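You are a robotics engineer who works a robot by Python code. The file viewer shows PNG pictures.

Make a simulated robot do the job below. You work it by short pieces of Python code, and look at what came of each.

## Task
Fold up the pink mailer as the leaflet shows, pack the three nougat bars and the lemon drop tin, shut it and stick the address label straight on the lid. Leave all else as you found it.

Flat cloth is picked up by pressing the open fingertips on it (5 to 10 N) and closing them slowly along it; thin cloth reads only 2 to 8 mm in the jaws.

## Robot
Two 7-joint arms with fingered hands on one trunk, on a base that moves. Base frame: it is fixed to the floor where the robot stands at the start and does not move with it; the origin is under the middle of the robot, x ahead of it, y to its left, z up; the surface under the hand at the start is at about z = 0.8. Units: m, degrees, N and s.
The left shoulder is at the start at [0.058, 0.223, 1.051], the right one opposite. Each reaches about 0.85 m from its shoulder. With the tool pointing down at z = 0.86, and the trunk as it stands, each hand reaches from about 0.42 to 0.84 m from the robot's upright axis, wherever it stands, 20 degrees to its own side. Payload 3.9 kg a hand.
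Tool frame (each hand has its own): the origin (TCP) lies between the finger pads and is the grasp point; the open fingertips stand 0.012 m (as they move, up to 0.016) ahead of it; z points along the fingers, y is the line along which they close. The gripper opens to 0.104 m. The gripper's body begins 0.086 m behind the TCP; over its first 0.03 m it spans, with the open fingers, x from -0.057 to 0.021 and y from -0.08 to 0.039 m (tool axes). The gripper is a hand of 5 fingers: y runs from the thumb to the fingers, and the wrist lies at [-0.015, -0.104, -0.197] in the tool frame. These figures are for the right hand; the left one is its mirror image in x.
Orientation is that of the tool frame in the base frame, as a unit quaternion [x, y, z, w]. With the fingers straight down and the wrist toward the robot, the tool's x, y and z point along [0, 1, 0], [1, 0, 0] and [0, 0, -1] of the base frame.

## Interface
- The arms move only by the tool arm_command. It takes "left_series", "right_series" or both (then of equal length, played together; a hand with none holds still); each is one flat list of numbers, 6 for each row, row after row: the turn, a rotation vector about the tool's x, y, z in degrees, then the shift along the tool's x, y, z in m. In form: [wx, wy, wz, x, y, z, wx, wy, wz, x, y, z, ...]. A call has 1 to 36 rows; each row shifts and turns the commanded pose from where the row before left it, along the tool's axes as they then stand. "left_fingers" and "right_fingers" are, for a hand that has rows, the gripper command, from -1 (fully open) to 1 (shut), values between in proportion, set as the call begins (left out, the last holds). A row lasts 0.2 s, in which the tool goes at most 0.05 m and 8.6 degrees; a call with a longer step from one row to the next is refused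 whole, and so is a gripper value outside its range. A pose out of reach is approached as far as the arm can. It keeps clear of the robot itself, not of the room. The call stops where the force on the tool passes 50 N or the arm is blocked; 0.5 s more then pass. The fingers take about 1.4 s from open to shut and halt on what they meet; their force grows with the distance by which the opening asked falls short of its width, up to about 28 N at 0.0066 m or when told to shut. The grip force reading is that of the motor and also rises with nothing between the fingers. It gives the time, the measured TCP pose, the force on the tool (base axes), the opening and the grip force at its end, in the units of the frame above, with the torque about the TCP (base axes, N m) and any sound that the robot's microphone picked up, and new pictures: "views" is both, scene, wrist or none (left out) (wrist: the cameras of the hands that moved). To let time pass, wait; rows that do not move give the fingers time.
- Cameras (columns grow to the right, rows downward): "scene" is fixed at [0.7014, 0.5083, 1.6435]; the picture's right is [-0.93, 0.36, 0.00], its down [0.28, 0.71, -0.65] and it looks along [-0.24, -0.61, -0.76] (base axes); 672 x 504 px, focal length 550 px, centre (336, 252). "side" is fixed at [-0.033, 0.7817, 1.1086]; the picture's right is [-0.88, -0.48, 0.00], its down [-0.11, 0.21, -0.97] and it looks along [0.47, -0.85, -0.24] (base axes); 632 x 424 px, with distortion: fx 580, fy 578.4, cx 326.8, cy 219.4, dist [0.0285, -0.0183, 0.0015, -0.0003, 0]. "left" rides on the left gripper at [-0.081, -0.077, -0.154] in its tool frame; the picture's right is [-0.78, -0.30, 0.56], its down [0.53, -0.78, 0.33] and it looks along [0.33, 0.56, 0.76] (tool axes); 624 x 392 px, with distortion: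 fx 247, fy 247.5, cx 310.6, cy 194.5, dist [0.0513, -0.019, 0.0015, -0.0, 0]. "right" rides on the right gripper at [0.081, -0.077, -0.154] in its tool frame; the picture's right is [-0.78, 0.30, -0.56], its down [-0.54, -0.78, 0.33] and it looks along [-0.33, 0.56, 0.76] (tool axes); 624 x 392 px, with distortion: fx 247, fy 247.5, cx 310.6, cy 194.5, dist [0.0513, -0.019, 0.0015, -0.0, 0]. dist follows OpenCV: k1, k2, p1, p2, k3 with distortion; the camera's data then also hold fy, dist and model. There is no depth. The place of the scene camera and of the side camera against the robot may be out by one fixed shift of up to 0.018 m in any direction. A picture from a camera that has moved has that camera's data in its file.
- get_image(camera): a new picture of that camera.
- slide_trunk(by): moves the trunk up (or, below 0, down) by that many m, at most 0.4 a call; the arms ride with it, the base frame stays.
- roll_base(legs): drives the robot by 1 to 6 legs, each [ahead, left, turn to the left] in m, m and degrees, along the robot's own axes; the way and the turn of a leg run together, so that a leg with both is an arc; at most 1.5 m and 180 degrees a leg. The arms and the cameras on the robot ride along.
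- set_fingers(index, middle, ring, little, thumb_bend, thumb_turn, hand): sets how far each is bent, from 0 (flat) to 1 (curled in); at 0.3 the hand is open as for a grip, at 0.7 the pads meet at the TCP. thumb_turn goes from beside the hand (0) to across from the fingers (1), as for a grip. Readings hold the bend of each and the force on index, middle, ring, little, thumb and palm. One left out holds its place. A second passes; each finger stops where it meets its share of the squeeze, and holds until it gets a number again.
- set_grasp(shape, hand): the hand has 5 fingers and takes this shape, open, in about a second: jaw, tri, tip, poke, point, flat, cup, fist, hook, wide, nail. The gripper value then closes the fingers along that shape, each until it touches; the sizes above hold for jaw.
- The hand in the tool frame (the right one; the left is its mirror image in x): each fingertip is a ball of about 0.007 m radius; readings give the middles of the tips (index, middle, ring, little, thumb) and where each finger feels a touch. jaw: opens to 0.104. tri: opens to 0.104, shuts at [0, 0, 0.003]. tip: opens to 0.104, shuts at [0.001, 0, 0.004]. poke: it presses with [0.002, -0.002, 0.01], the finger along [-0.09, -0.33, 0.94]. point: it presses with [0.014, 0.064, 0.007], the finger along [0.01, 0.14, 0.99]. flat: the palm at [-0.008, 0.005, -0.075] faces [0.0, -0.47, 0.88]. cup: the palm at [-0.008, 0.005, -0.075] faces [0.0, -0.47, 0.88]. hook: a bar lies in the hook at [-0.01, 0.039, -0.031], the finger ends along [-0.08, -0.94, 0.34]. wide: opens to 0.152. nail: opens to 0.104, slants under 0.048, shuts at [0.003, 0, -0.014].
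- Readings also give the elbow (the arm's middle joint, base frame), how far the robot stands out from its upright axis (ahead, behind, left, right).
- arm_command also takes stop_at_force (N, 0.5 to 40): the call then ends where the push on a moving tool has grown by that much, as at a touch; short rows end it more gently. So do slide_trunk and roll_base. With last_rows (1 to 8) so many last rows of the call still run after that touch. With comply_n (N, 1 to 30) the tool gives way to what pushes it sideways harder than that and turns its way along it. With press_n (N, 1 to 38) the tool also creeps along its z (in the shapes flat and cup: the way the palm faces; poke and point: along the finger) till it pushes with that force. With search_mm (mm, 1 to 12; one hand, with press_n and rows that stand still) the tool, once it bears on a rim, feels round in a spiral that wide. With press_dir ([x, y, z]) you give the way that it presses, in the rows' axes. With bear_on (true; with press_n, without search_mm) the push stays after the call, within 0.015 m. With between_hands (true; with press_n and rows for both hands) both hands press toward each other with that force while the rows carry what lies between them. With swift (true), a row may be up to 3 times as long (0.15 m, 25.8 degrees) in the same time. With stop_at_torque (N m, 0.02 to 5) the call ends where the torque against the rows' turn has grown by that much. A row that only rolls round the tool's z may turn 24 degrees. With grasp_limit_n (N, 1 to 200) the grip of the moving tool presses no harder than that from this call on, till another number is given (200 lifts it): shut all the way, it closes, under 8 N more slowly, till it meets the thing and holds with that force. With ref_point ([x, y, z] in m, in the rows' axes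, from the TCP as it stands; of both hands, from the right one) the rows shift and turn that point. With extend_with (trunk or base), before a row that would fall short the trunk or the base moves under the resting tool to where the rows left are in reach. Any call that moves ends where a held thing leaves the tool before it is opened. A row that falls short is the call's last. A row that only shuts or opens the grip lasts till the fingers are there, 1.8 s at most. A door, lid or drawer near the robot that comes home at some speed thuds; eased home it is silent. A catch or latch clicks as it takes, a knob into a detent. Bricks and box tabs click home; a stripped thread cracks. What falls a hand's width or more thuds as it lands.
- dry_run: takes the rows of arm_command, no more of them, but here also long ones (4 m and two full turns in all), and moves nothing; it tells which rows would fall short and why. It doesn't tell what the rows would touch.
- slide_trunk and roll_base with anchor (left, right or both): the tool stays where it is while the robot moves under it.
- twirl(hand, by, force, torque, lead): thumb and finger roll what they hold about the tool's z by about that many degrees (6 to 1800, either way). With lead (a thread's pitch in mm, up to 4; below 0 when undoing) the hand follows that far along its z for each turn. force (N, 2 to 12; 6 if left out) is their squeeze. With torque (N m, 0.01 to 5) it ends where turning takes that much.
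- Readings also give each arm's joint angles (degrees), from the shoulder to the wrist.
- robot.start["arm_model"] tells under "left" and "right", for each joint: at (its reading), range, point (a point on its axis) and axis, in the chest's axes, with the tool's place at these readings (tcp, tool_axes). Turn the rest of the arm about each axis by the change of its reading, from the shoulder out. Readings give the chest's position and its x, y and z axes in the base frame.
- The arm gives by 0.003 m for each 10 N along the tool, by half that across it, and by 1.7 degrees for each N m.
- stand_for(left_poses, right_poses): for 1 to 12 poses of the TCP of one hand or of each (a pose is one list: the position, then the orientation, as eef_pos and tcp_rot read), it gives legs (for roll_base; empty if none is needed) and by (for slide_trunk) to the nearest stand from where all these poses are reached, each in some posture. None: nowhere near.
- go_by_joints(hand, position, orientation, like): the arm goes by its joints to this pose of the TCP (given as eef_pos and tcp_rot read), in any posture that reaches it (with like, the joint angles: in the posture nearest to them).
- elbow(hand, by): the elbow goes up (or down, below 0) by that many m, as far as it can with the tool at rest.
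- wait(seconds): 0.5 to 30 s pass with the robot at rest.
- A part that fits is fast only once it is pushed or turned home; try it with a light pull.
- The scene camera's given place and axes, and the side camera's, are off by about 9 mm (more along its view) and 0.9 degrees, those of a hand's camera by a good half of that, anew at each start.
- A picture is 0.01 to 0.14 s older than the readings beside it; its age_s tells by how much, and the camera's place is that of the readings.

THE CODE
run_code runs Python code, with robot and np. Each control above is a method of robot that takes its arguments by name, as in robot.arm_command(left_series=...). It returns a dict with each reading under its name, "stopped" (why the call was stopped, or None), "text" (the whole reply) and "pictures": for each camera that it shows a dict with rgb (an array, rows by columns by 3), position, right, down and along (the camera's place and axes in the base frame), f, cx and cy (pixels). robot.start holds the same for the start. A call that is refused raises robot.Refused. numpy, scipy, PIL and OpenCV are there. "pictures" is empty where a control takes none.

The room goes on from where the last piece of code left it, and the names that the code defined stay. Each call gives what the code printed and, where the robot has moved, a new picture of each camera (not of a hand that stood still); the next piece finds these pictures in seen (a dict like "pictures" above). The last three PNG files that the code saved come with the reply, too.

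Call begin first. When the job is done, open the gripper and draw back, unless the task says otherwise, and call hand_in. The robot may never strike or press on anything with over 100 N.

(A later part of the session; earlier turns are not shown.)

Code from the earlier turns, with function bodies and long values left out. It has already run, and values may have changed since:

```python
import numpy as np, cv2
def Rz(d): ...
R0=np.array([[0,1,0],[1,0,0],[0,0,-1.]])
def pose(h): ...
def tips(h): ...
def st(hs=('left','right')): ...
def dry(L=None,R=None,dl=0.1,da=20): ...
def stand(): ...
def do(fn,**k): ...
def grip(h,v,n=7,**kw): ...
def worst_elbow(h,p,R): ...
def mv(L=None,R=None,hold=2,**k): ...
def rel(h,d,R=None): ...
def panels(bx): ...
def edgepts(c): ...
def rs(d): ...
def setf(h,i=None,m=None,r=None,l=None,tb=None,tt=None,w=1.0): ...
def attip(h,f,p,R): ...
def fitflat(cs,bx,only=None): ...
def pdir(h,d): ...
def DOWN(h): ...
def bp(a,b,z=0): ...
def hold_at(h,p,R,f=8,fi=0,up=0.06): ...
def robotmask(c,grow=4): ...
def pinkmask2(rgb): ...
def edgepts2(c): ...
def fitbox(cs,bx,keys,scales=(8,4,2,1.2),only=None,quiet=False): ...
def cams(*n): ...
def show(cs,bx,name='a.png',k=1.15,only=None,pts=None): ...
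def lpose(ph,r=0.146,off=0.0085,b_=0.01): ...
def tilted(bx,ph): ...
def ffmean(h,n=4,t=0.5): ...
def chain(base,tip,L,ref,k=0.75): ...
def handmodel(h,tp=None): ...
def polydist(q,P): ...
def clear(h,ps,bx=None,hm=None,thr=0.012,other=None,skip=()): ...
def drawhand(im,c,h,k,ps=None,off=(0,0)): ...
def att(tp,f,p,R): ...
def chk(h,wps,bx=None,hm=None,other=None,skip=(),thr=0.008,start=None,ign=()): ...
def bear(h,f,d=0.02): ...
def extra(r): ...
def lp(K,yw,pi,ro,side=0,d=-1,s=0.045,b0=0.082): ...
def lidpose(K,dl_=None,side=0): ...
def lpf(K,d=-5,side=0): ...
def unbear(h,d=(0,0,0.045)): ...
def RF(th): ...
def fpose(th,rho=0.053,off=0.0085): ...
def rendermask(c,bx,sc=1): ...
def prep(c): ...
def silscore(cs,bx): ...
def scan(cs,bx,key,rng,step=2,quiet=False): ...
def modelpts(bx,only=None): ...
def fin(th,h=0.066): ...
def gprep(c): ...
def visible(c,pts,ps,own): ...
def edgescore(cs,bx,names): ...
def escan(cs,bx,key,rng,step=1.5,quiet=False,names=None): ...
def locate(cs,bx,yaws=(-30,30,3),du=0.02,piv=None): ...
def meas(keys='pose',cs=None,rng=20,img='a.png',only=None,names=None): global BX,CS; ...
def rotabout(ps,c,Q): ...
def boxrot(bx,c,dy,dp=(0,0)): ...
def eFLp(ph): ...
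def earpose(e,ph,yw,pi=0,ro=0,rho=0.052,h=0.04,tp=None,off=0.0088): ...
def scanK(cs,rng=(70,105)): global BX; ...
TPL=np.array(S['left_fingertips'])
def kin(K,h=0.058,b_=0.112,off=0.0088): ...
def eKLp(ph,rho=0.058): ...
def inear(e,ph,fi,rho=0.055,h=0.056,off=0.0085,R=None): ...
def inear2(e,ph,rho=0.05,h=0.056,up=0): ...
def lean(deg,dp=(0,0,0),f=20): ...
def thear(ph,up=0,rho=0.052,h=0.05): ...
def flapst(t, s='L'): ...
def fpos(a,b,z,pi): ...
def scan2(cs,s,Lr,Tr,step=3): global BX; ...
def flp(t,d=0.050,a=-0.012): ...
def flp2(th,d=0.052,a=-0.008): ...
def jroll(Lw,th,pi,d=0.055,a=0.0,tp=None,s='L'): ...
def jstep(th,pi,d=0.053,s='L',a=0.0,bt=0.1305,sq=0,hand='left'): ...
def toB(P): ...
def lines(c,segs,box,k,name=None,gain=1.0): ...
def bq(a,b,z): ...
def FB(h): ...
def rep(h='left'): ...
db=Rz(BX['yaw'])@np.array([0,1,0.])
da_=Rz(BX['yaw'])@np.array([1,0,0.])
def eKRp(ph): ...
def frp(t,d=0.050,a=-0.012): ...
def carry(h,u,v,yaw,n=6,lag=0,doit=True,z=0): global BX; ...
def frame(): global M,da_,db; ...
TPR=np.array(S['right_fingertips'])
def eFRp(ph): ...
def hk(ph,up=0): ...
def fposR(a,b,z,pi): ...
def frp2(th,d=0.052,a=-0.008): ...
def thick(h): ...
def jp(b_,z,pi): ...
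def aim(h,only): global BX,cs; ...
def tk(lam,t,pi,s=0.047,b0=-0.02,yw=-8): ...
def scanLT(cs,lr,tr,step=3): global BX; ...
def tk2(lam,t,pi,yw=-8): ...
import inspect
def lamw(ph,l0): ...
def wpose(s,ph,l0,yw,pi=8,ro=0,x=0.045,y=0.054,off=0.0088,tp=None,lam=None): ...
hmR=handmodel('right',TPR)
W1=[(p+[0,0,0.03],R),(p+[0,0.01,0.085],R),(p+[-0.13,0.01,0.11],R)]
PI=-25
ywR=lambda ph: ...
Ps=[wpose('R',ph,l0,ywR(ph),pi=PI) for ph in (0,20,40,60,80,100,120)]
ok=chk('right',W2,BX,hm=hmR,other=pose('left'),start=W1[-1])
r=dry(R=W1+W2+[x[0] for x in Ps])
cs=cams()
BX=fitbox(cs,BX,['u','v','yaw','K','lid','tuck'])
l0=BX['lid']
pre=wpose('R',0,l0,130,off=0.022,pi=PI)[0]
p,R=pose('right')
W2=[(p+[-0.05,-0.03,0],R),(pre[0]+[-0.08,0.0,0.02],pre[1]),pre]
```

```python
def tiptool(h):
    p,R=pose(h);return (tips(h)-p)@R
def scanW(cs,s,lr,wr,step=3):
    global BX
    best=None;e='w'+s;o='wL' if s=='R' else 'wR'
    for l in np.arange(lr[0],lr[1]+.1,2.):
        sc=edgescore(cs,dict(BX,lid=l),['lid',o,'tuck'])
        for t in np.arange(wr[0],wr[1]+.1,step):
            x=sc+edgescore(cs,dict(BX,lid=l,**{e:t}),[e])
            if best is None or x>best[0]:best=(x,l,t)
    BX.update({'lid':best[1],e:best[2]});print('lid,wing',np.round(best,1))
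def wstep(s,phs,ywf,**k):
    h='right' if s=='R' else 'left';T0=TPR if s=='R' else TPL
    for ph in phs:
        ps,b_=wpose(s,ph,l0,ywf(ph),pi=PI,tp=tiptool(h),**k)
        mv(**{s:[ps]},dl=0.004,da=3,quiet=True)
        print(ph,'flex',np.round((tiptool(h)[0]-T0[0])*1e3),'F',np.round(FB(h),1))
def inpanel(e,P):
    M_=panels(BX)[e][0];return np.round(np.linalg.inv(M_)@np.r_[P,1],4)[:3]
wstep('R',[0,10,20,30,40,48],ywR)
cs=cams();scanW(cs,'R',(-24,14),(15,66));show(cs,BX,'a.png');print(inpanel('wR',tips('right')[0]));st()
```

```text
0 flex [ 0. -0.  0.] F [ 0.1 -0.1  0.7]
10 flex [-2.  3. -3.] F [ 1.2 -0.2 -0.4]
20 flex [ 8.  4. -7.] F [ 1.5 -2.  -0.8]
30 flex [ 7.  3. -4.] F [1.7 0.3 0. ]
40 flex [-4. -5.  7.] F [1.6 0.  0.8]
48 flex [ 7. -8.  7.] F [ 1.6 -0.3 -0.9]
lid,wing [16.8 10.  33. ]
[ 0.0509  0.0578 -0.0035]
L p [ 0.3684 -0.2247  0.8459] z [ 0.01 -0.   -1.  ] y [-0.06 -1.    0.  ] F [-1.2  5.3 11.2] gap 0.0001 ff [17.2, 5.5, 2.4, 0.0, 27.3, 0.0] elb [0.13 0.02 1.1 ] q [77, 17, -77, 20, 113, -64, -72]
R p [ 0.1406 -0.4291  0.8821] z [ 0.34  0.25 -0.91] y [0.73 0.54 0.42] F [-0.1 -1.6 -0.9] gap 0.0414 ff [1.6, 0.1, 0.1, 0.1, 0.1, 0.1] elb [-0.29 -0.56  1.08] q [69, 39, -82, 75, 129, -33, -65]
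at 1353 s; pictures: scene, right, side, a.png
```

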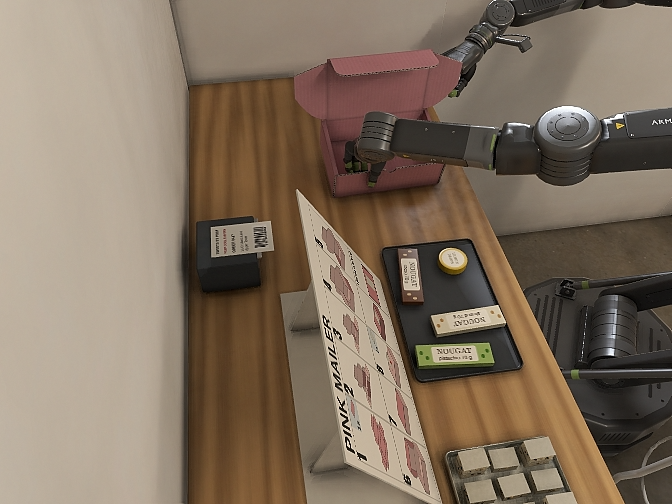

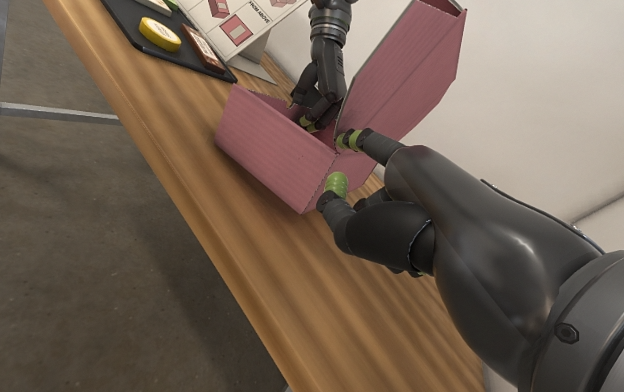

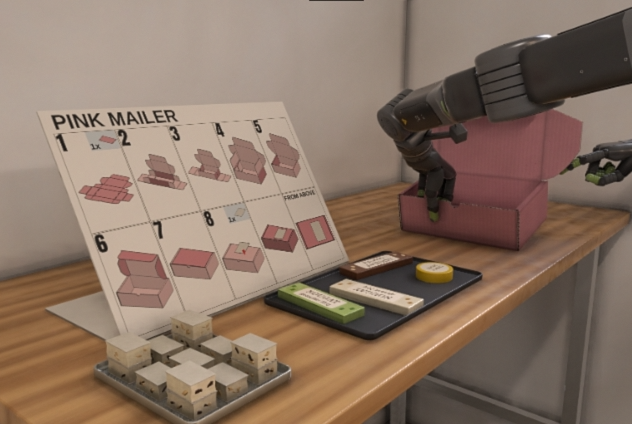

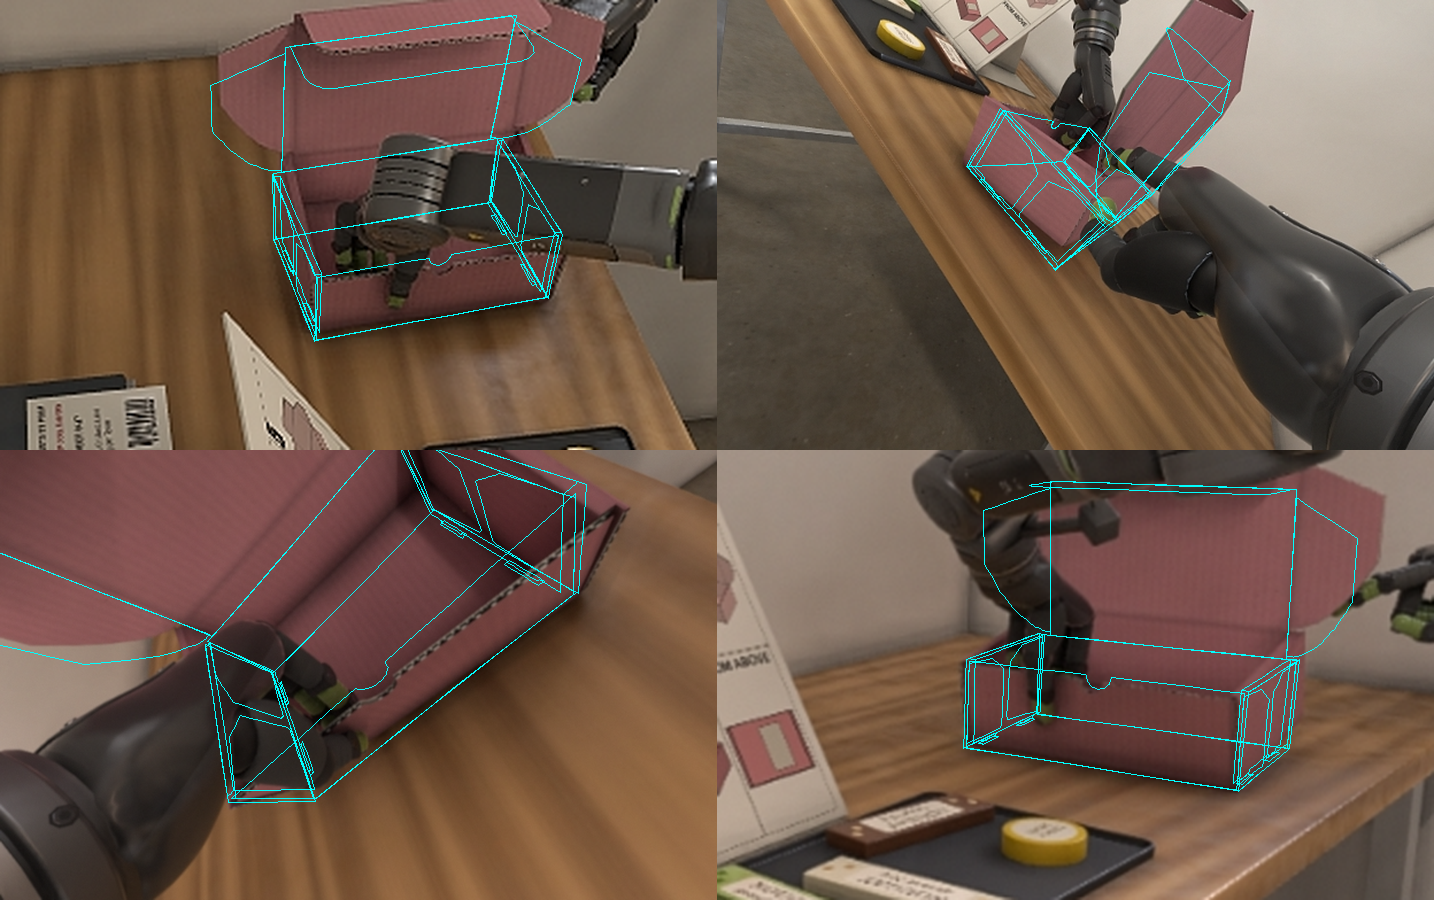

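```python
ws=[wpose('R',ph,l0,ywR(ph),pi=PI)[0] for ph in (35,20,8,0)]+[wpose('R',0,l0,130,off=0.03,pi=PI)[0]]
mv(R=ws,dl=0.004,da=3)
BX.update(lid=l0,wR=5)
cs=cams();BX=fitbox(cs,BX,['u','v','yaw','pitch','lid']);scanW(cs,'R',(-26,4),(-6,30));show(cs,BX,'a.png');st();print(BX)
```

```text
R p [ 0.1503 -0.5142  0.856 ] z [ 0.29  0.31 -0.91] y [0.63 0.65 0.42] F [-0.8  0.4  1.3] gap 0.0489 ff [0.0, 0.0, 0.0, 0.1, 0.0, 0.0] elb [-0.22 -0.52  1.07] q [69, 24, -71, 33, 136, -66, -92]
fit {'u': 0.332, 'v': -0.3094, 'yaw': -85.9, 'pitch': -5.4, 'lid': -11.3} inl [355, 297, 993, 254] / [549, 450, 1356, 945] med 1.21
lid,wing [ 23.3 -12.   30. ]
L p [ 0.3683 -0.2276  0.8449] z [ 0.01 -0.   -1.  ] y [-0.06 -1.    0.  ] F [ 0.6 -1.2 11.4] gap 0.0001 ff [17.0, 5.5, 3.4, 0.1, 23.5, 0.0] elb [0.13 0.03 1.11] q [77, 17, -77, 20, 113, -64, -72]
R p [ 0.1503 -0.5142  0.856 ] z [ 0.29  0.31 -0.91] y [0.63 0.65 0.42] F [-0.8  0.4  1.3] gap 0.0489 ff [0.0, 0.0, 0.0, 0.1, 0.0, 0.0] elb [-0.22 -0.52  1.07] q [69, 24, -71, 33, 136, -66, -92]
{'F': 90, 'K': 86.57764295979118, 'eFL': 90, 'eFR': 89, 'eKL': 90, 'eKR': 89, 'L': 90, 'R': 89.02559071300708, 'L1': 90, 'L2': 90, 'R1': 90, 'R2': 90, 'lid': np.float64(-12.0), 'wL': 0, 'wR': np.float64(30.0), 'tuck': 83.80931931818492, 'u': 0.3319668844665797, 'v': -0.30942993789954665, 'yaw': -85.86117732631517, 'pitch': -5.42132706358497, 'z': 0.8015}
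at 1358 s; pictures: scene, right, side, a.png
```

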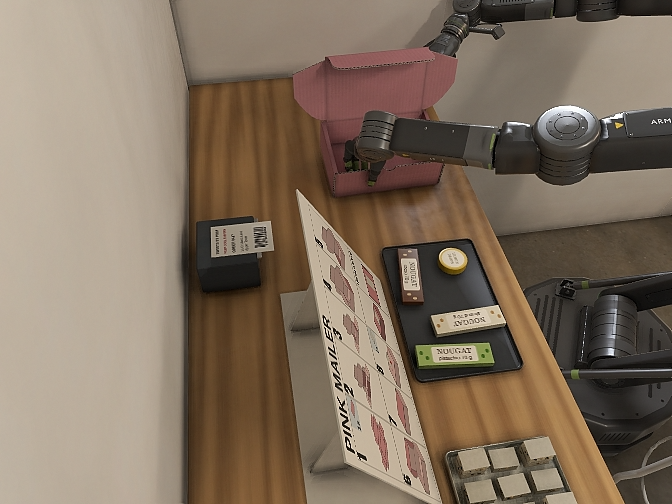

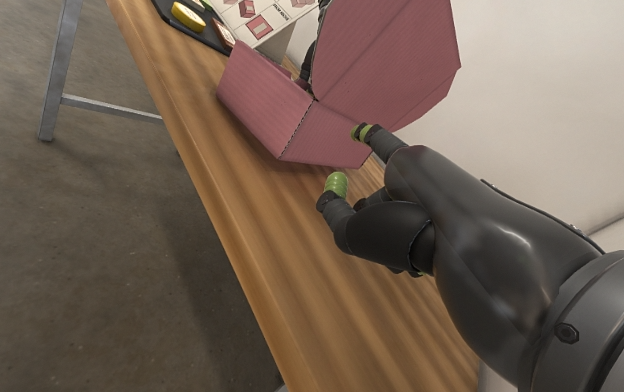

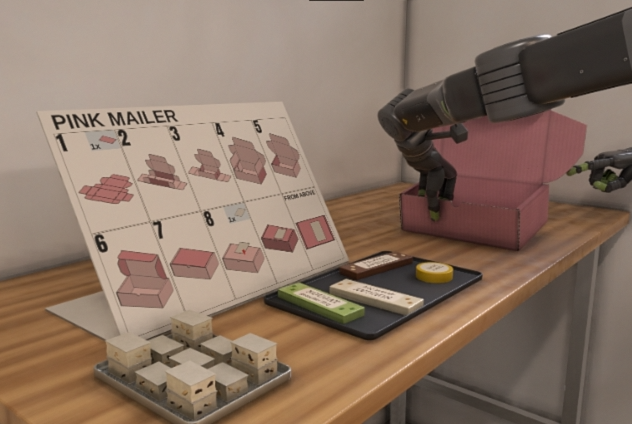

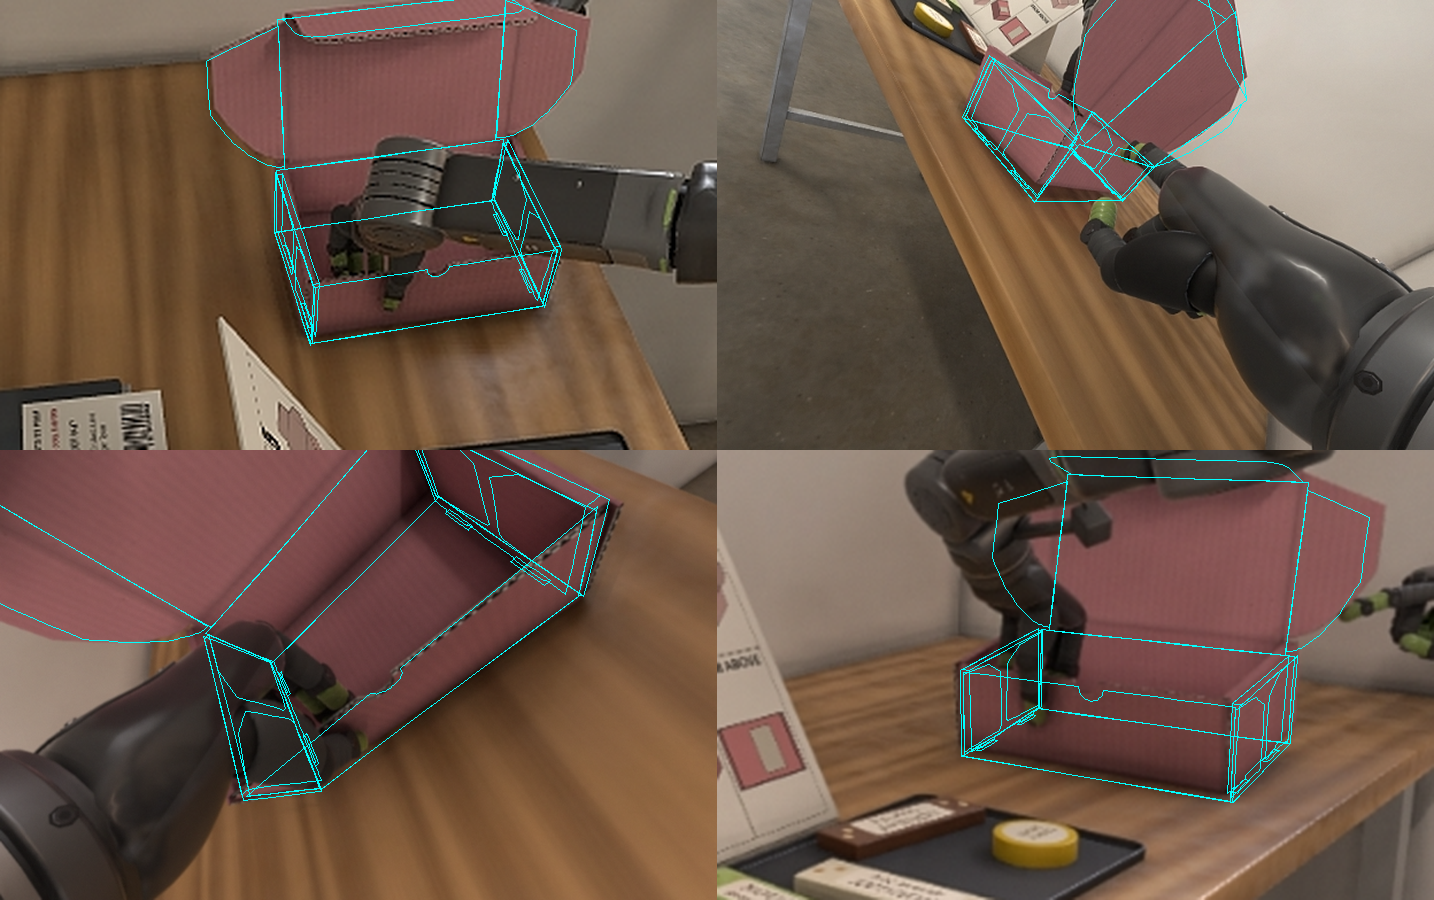

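```python
print(da_,db)
mv(L=rel('left',[0,0,0.005]),dl=0.002,hold=3)
mv(L=rel('left',[0,0,0.004]),dl=0.002,hold=3)
grip('left',0.85,n=5); grip('left',0.4,n=5)
BX.update(pitch=0,lid=-17,wR=8,u=0.336,v=-0.312,yaw=-85)
cs=cams();BX=locate(cs,BX,yaws=(-6,7,3));BX=fitbox(cs,BX,['u','v','yaw','K','lid']);scanW(cs,'R',(-26,4),(-6,36));show(cs,BX,'a.png');st();print(BX)
```

```text
[ 0.10298913 -0.99468248  0.        ] [0.99468248 0.10298913 0.        ]
L p [ 0.3675 -0.2259  0.8459] z [ 0.  0. -1.] y [-0.06 -1.   -0.  ] F [-0.6 -2.4  4.5] gap 0.0001 ff [16.2, 5.4, 3.3, 0.0, 22.9, 0.0] elb [0.13 0.03 1.11] q [77, 18, -77, 22, 112, -64, -71]
  err left [-0.0008  0.0017 -0.004 ] 0.3
L p [ 0.3675 -0.2224  0.8465] z [ 0.  0. -1.] y [-0.06 -1.   -0.  ] F [-0.6 -0.3  0.3] gap 0.0001 ff [15.3, 4.6, 2.6, 0.1, 22.5, 0.0] elb [0.13 0.04 1.11] q [77, 19, -77, 24, 112, -63, -70]
  err left [-0.      0.0036 -0.0034] 0.3
fit {'u': 0.3333, 'v': -0.2987, 'yaw': -85.8} inl [422, 292, 1070, 260] / [602, 498, 1367, 902] med 0.96
fit {'u': 0.3327, 'v': -0.3014, 'yaw': -87.0, 'K': 91.7, 'lid': -17.6} inl [417, 428, 1125, 254] / [602, 498, 1367, 902] med 0.47
lid,wing [ 59.5 -18.    9. ]
L p [ 0.3674 -0.2224  0.8464] z [ 0.  0. -1.] y [-0.06 -1.   -0.  ] F [0.1 0.6 0.6] gap 0.0313 ff [0.1, 0.1, 0.0, 0.0, 0.0, 0.0] elb [0.13 0.04 1.11] q [77, 19, -77, 24, 112, -63, -70]
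R p [ 0.1504 -0.5132  0.8554] z [ 0.29  0.3  -0.91] y [0.63 0.65 0.42] F [-0.1 -0.3  0.1] gap 0.0489 ff [0.1, 0.1, 0.0, 0.0, 0.1, 0.1] elb [-0.22 -0.52  1.07] q [68, 25, -71, 33, 136, -66, -92]
{'F': 90, 'K': 91.738773884634, 'eFL': 90, 'eFR': 89, 'eKL': 90, 'eKR': 89, 'L': 90, 'R': 89.02559071300708, 'L1': 90, 'L2': 90, 'R1': 90, 'R2': 90, 'lid': np.float64(-18.0), 'wL': 0, 'wR': np.float64(9.0), 'tuck': 83.80931931818492, 'u': 0.3326940734151667, 'v': -0.3014006551589846, 'yaw': -87.00058111827961, 'pitch': 0, 'z': 0.8015}
at 1365 s; pictures: scene, left, side, a.png
```

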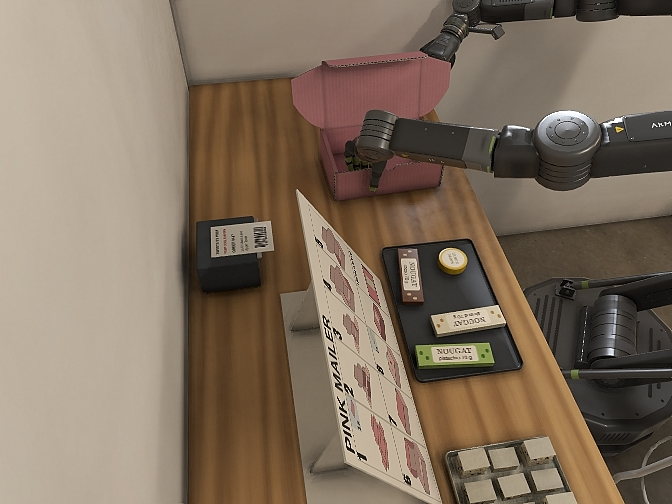

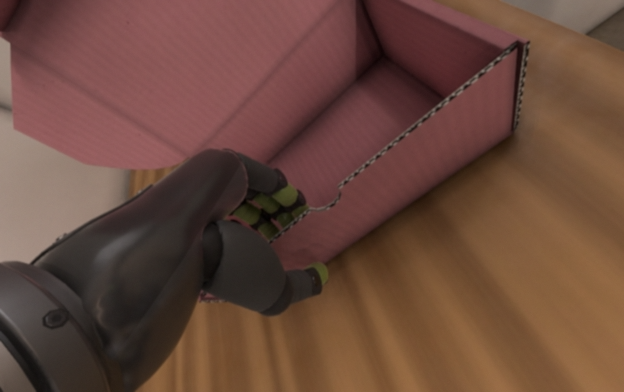

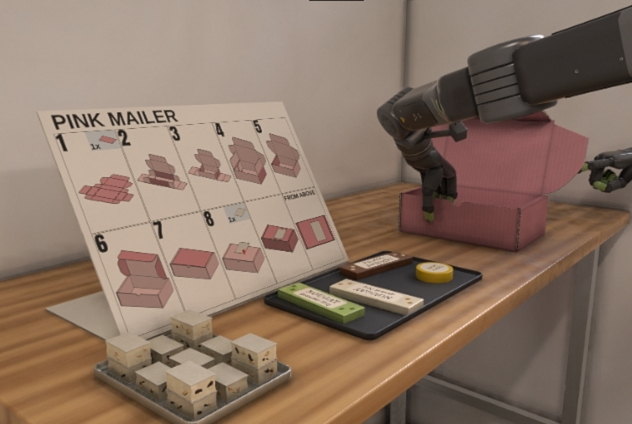

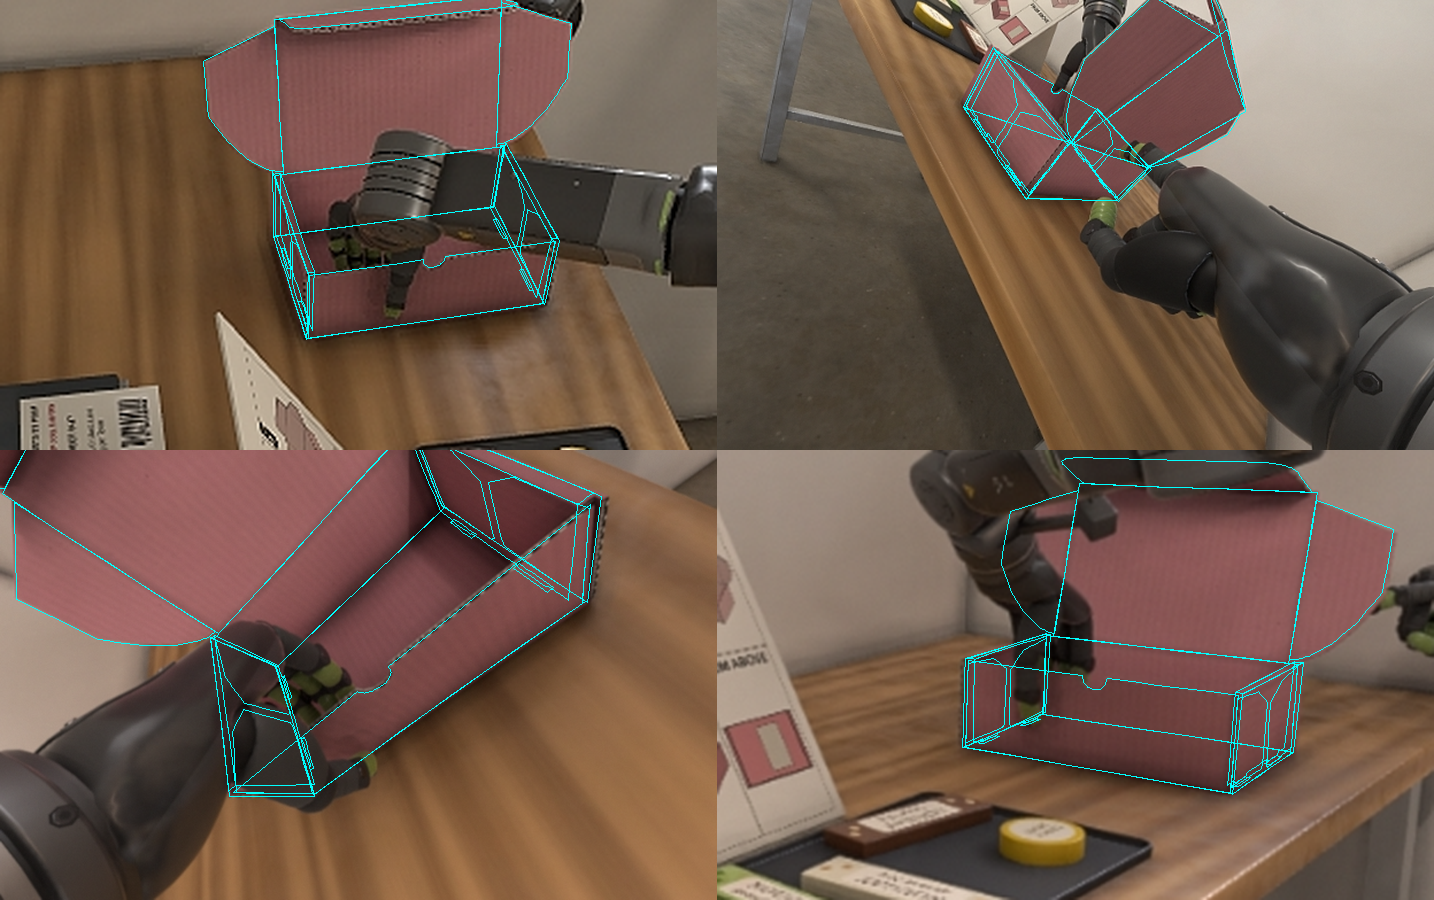

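```python
frame()
Rf=Rz(BX['yaw'])@R0
p,R=pose('left')
W=[(p+[0,0,0.065],R),(bp(0.008,0.0,0.112),Rf),(bp(0.012,0.0,0.03),Rf)]
ok=chk('left',W,BX,other=pose('right'),thr=0.006)
for lam,ph in((8,50),(5,90),(-10,125)): print(clear('left',(bp(0.012,0,0.014),Rf),dict(BX,lid=lam,wR=ph),thr=0.02,skip=('base',)))
r=dry(L=W+[(bp(0.012,0,0.005),Rf)])
if ok and 'fall short' not in r['text']:
    mv(L=W[:2],dl=0.012); grip('left',0.1,n=3,) ; mv(L=W[2:],dl=0.008)
    bear('left',16,d=0.03); st()
    cs=cams();BX=fitbox(cs,BX,['u','v','yaw','K','lid']);frame();show(cs,BX,'a.png')
```

```text
wp 2 ik 0.0 elb  [(4, 'middleP', 'K'), (4, 'middleP', 'lid'), (5, 'middleM', 'K'), (5, 'middleM', 'lid')]
chk left see above
[(3, 'indexD', 'table'), (3, 'middleD', 'table'), (4, 'middleP', 'K'), (4, 'thumbD', 'table'), (5, 'middleM', 'K'), (8, 'ringD', 'table'), (9, 'ringP', 'K')]
[(3, 'indexD', 'table'), (3, 'middleD', 'table'), (4, 'middleP', 'K'), (4, 'thumbD', 'table'), (5, 'middleM', 'K'), (8, 'ringD', 'table'), (9, 'ringP', 'K')]
[(3, 'indexD', 'table'), (3, 'middleD', 'table'), (4, 'middleP', 'K'), (4, 'thumbD', 'table'), (5, 'middleM', 'K'), (8, 'ringD', 'table'), (9, 'ringP', 'K')]
left hand would fall short: row 4 (row 4: the arm is stretched; short by 0.01 m and 0.0 degrees; the last pose is in reach with the trunk moved by -0.1 m; with extend_with the robot looks for a place from which the rows are in reach)
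left fingertips at the last pose, as now bent (base frame): [[0.261, -0.391, 0.803], [0.278, -0.392, 0.803], [0.294, -0.395, 0.807], [0.31, -0.399, 0.819], [0.274, -0.345, 0.804]]
at 1365 s; pictures: scene, side
```

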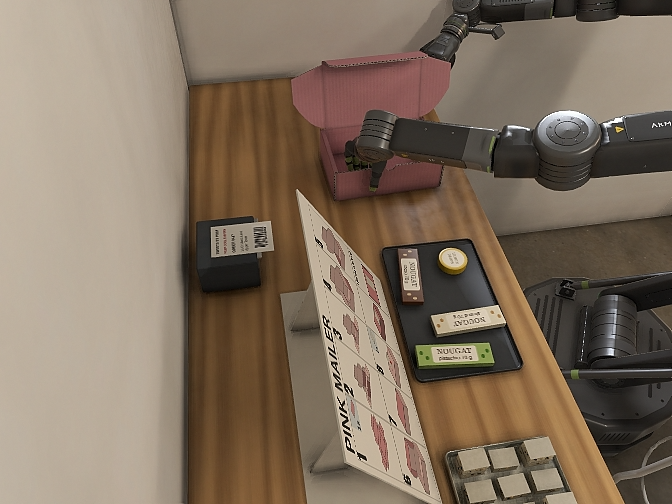

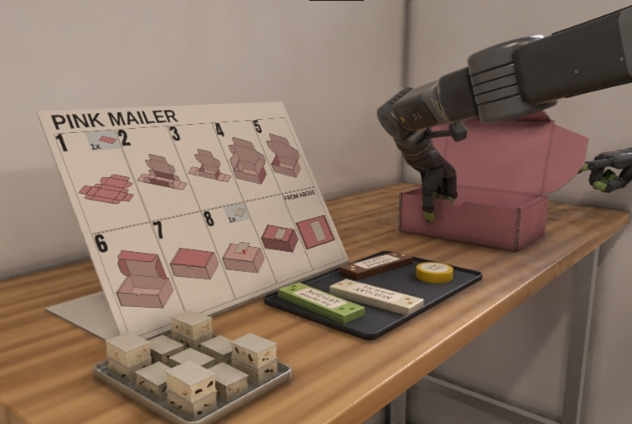

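```python
p,R=pose('left')
mv(L=[(p+[0,0,0.065],R)],dl=0.012)
do('slide_trunk',by=-0.07,anchor='both');st();print(stand())
Rf=Rz(BX['yaw']+8)@R0
W=[(bp(-0.003,0.0,0.112),Rf),(bp(-0.003,0.0,0.03),Rf)]
ok=chk('left',W,BX,other=pose('right'),thr=0.006)
r=dry(L=W+[(bp(-0.003,0,0.0),Rf)])
Ps=[wpose('R',ph,-18,ywR(ph),pi=PI) for ph in (10,40,60,80,100,120)]
print([worst_elbow('right',*x[0]) for x in Ps]);dry(R=[x[0] for x in Ps])
if ok and 'fall short' not in r['text']:
    mv(L=W[:1],dl=0.012); grip('left',0.15,n=3) ; mv(L=W[1:],dl=0.008)
    bear('left',16,d=0.03); st()
    cs=cams();BX=fitbox(cs,BX,['u','v','yaw','K','lid']);frame();show(cs,BX,'a.png')
```

```text
L p [ 0.3661 -0.2225  0.9128] z [ 0.  0. -1.] y [-0.06 -1.   -0.  ] F [-0.7 -0.2 -0.1] gap 0.0313 ff [0.0, 0.0, 0.0, 0.0, 0.0, 0.0] elb [0.14 0.07 1.13] q [81, 25, -77, 36, 108, -66, -60]
L p [ 0.366  -0.2225  0.9132] z [ 0.  0. -1.] y [-0.06 -1.   -0.  ] F [0.8 0.4 0.7] gap 0.0313 ff [0.0, 0.0, 0.1, 0.0, 0.0, 0.1] elb [0.16 0.09 1.09] q [91, 32, -79, 49, 108, -69, -50]
R p [ 0.1509 -0.5136  0.8572] z [ 0.29  0.3  -0.91] y [0.63 0.65 0.42] F [ 0.6  0.1 -0.2] gap 0.0489 ff [0.1, 0.0, 0.1, 0.0, 0.0, 0.1] elb [-0.25 -0.56  1.02] q [76, 35, -72, 54, 134, -61, -79]
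(array([-0.31174525, -0.0657114 ]), np.float64(-30.799999999999997))
chk left ok
every row is in reach
left fingertips at the last pose, as now bent (base frame): [[0.266, -0.377, 0.797], [0.283, -0.376, 0.797], [0.299, -0.377, 0.801], [0.315, -0.379, 0.813], [0.272, -0.33, 0.798]]
[(np.float64(-0.587), np.float64(0.512)), (np.float64(-0.589), np.float64(0.472)), (np.float64(-0.59), np.float64(0.437)), (np.float64(-0.587), np.float64(0.408)), (np.float64(-0.579), np.float64(0.394)), (np.float64(-0.566), np.float64(0.394))]
every row is in reach
right fingertips at the last pose, as now bent (base frame): [[0.168, -0.398, 0.945], [0.059, -0.391, 0.931], [0.051, -0.403, 0.934], [0.046, -0.415, 0.938], [0.114, -0.377, 0.92]]
L p [ 0.3315 -0.2973  0.9123] z [-0. -0. -1.] y [ 0.19 -0.98  0.  ] F [ 0.  -1.1  0.1] gap 0.0313 ff [0.1, 0.0, 0.0, 0.1, 0.0, 0.0] elb [0.16 0.07 1.1 ] q [94, 28, -85, 59, 99, -57, -21]
L p [ 0.3331 -0.2971  0.8321] z [-0.    0.01 -1.  ] y [ 0.19 -0.98 -0.01] F [ 0.5  0.9 -0.1] gap 0.0433 ff [0.1, 0.0, 0.0, 0.0, 0.0, 0.1] elb [0.16 0.06 1.06] q [85, 26, -84, 55, 96, -51, -25]
STOPPED stopped in row 15 (left hand): the force on the tool changed by as much as was asked; the commanded pose now lies on the row's line, as far along as the tool got
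L p [ 0.334  -0.2996  0.816 ] z [ 0.  0. -1.] y [ 0.19 -0.98  0.  ] F [-0.5  2.1 16.7] gap 0.0448 ff [6.0, 0.0, 0.0, 0.0, 11.3, 0.1] elb [0.15 0.05 1.05] q [84, 24, -85, 52, 98, -50, -27]
  err left [ 0.0002 -0.0021 -0.0004] 0.1
L p [ 0.334  -0.2996  0.816 ] z [ 0.  0. -1.] y [ 0.19 -0.98  0.  ] F [-0.5  2.1 16.7] gap 0.0448 ff [6.0, 0.0, 0.0, 0.0, 11.3, 0.1] elb [0.15 0.05 1.05] q [84, 24, -85, 52, 98, -50, -27]
R p [ 0.15   -0.5129  0.8567] z [ 0.29  0.3  -0.91] y [0.63 0.65 0.42] F [ 0.8  0.3 -0.9] gap 0.0489 ff [0.1, 0.0, 0.1, 0.0, 0.0, 0.0] elb [-0.25 -0.56  1.02] q [76, 35, -72, 54, 134, -61, -79]
fit {'u': 0.3328, 'v': -0.3012, 'yaw': -86.7, 'K': 91.5, 'lid': -17.5} inl [477, 431, 1254, 289] / [662, 496, 2002, 959] med 0.89
at 1380 s; pictures: scene, left, side, a.png
```

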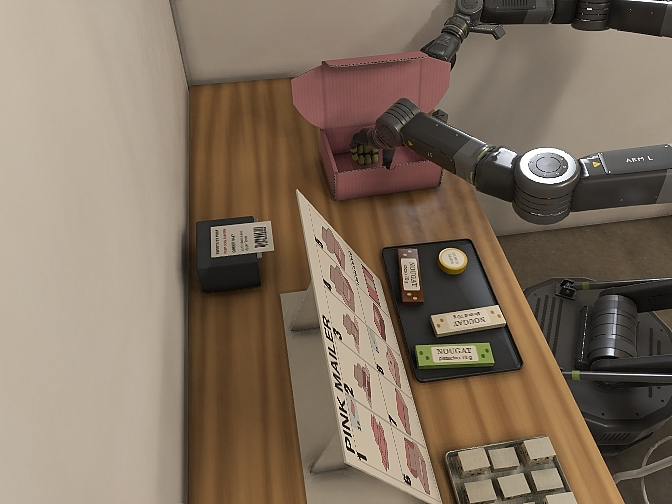

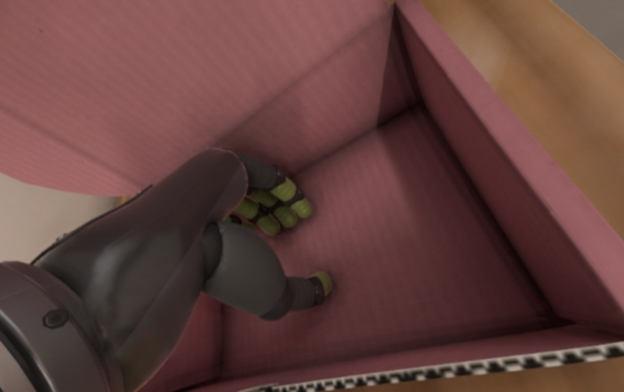

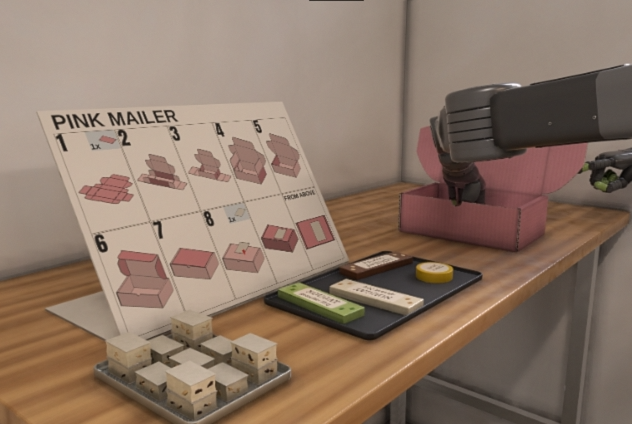

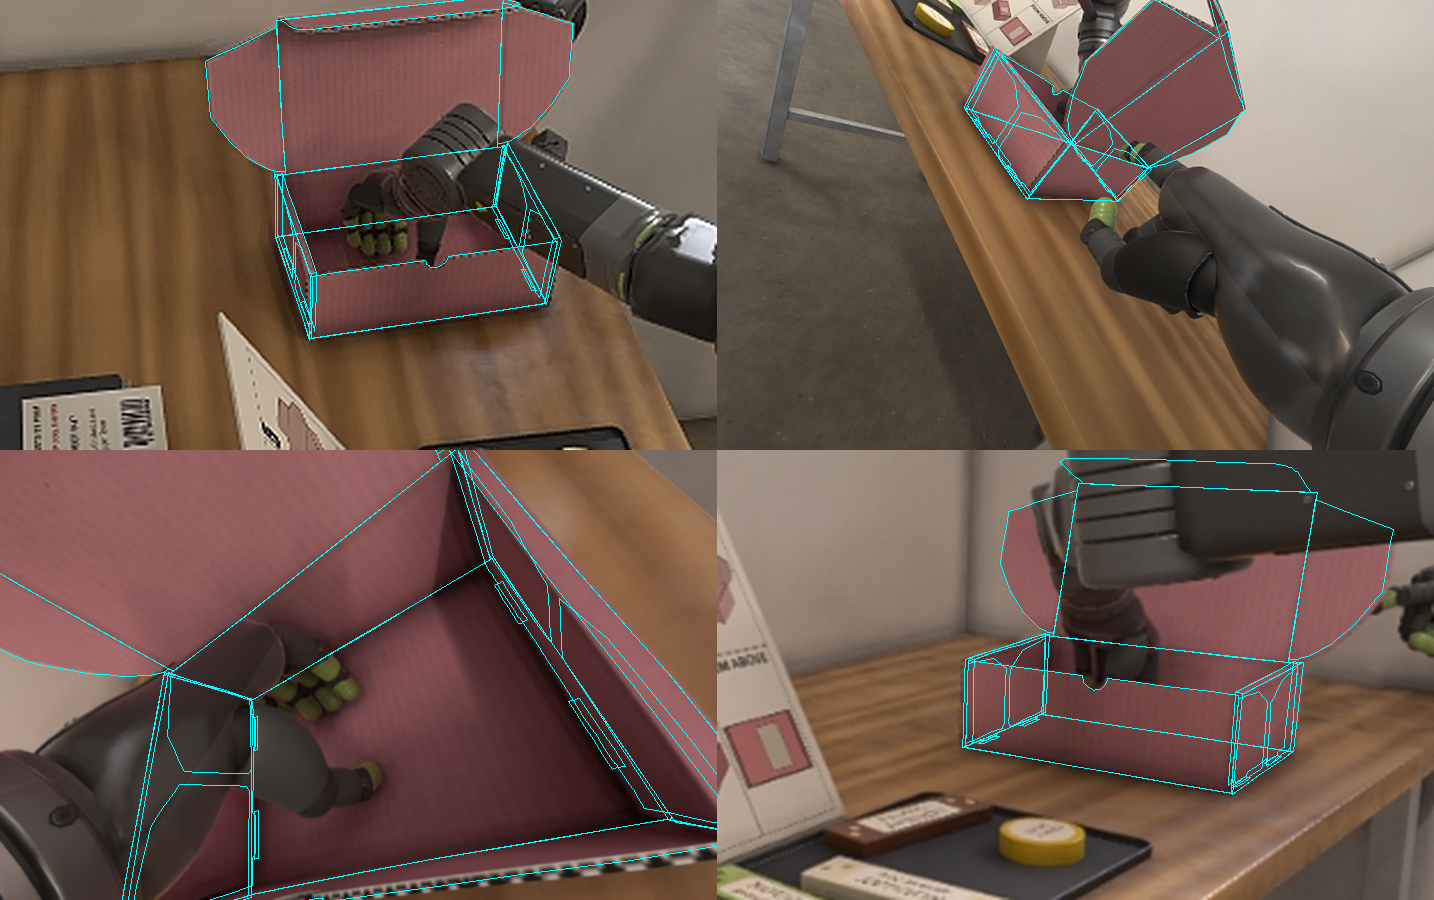

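```python
l0=BX['lid']
def wgo(s,phs,ywf,p0=0,**k):
    h='right' if s=='R' else 'left';T0=TPR if s=='R' else TPL
    ws=[wpose(s,ph,l0,ywf(ph),pi=PI,**k)[0] for ph in phs]
    mv(**{s:ws},dl=0.003,da=3,quiet=True)
    print(phs[-1],'flex',np.round((tiptool(h)[0]-T0[0])*1e3),'F',np.round(FB(h),1))
ywR=lambda ph:np.interp(ph,[0,45,120],[133,124,84])
mv(R=[wpose('R',9,l0,ywR(9),pi=PI,y=0.058,off=0.018,lam=l0)[0]],dl=0.006)
wgo('R',[12,20,30,40,52],ywR,y=0.058,off=0.006)
BX.update(lid=-3,wR=42)
cs=cams();BX=fitbox(cs,BX,['u','v','yaw'],only=['base','F','L','R','K']);scanW(cs,'R',(-24,14),(15,66));frame();show(cs,BX,'a.png');print(inpanel('wR',tips('right')[0]));st()
```

```text
R p [ 0.135  -0.4743  0.8694] z [ 0.3   0.29 -0.91] y [0.65 0.64 0.42] F [-0.1 -0.3 -0.1] gap 0.0489 ff [0.0, 0.1, 0.1, 0.0, 0.0, 0.0] elb [-0.28 -0.58  1.02] q [75, 41, -73, 70, 130, -52, -69]
52 flex [ -9.   7. -11.] F [ 1.  -1.2  0.9]
fit {'u': 0.3336, 'v': -0.2995, 'yaw': -85.4} inl [252, 272, 870, 198] / [633, 666, 1959, 975] med 1.4
lid,wing [38.4 14.  27. ]
[ 0.0303  0.0758 -0.0065]
L p [ 0.3339 -0.3012  0.8155] z [ 0. -0. -1.] y [ 0.19 -0.98  0.  ] F [ 0.3  1.2 15.6] gap 0.0447 ff [7.7, 0.1, 0.1, 0.1, 8.4, 0.0] elb [0.15 0.05 1.05] q [84, 24, -85, 52, 98, -49, -27]
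R p [ 0.134  -0.4031  0.8749] z [ 0.36  0.24 -0.9 ] y [0.75 0.5  0.43] F [-1.1 -1.   0.9] gap 0.0573 ff [1.9, 0.0, 0.0, 0.1, 0.0, 0.0] elb [-0.3  -0.59  1.05] q [81, 45, -86, 93, 113, -26, -38]
at 1389 s; pictures: scene, right, side, a.png
```

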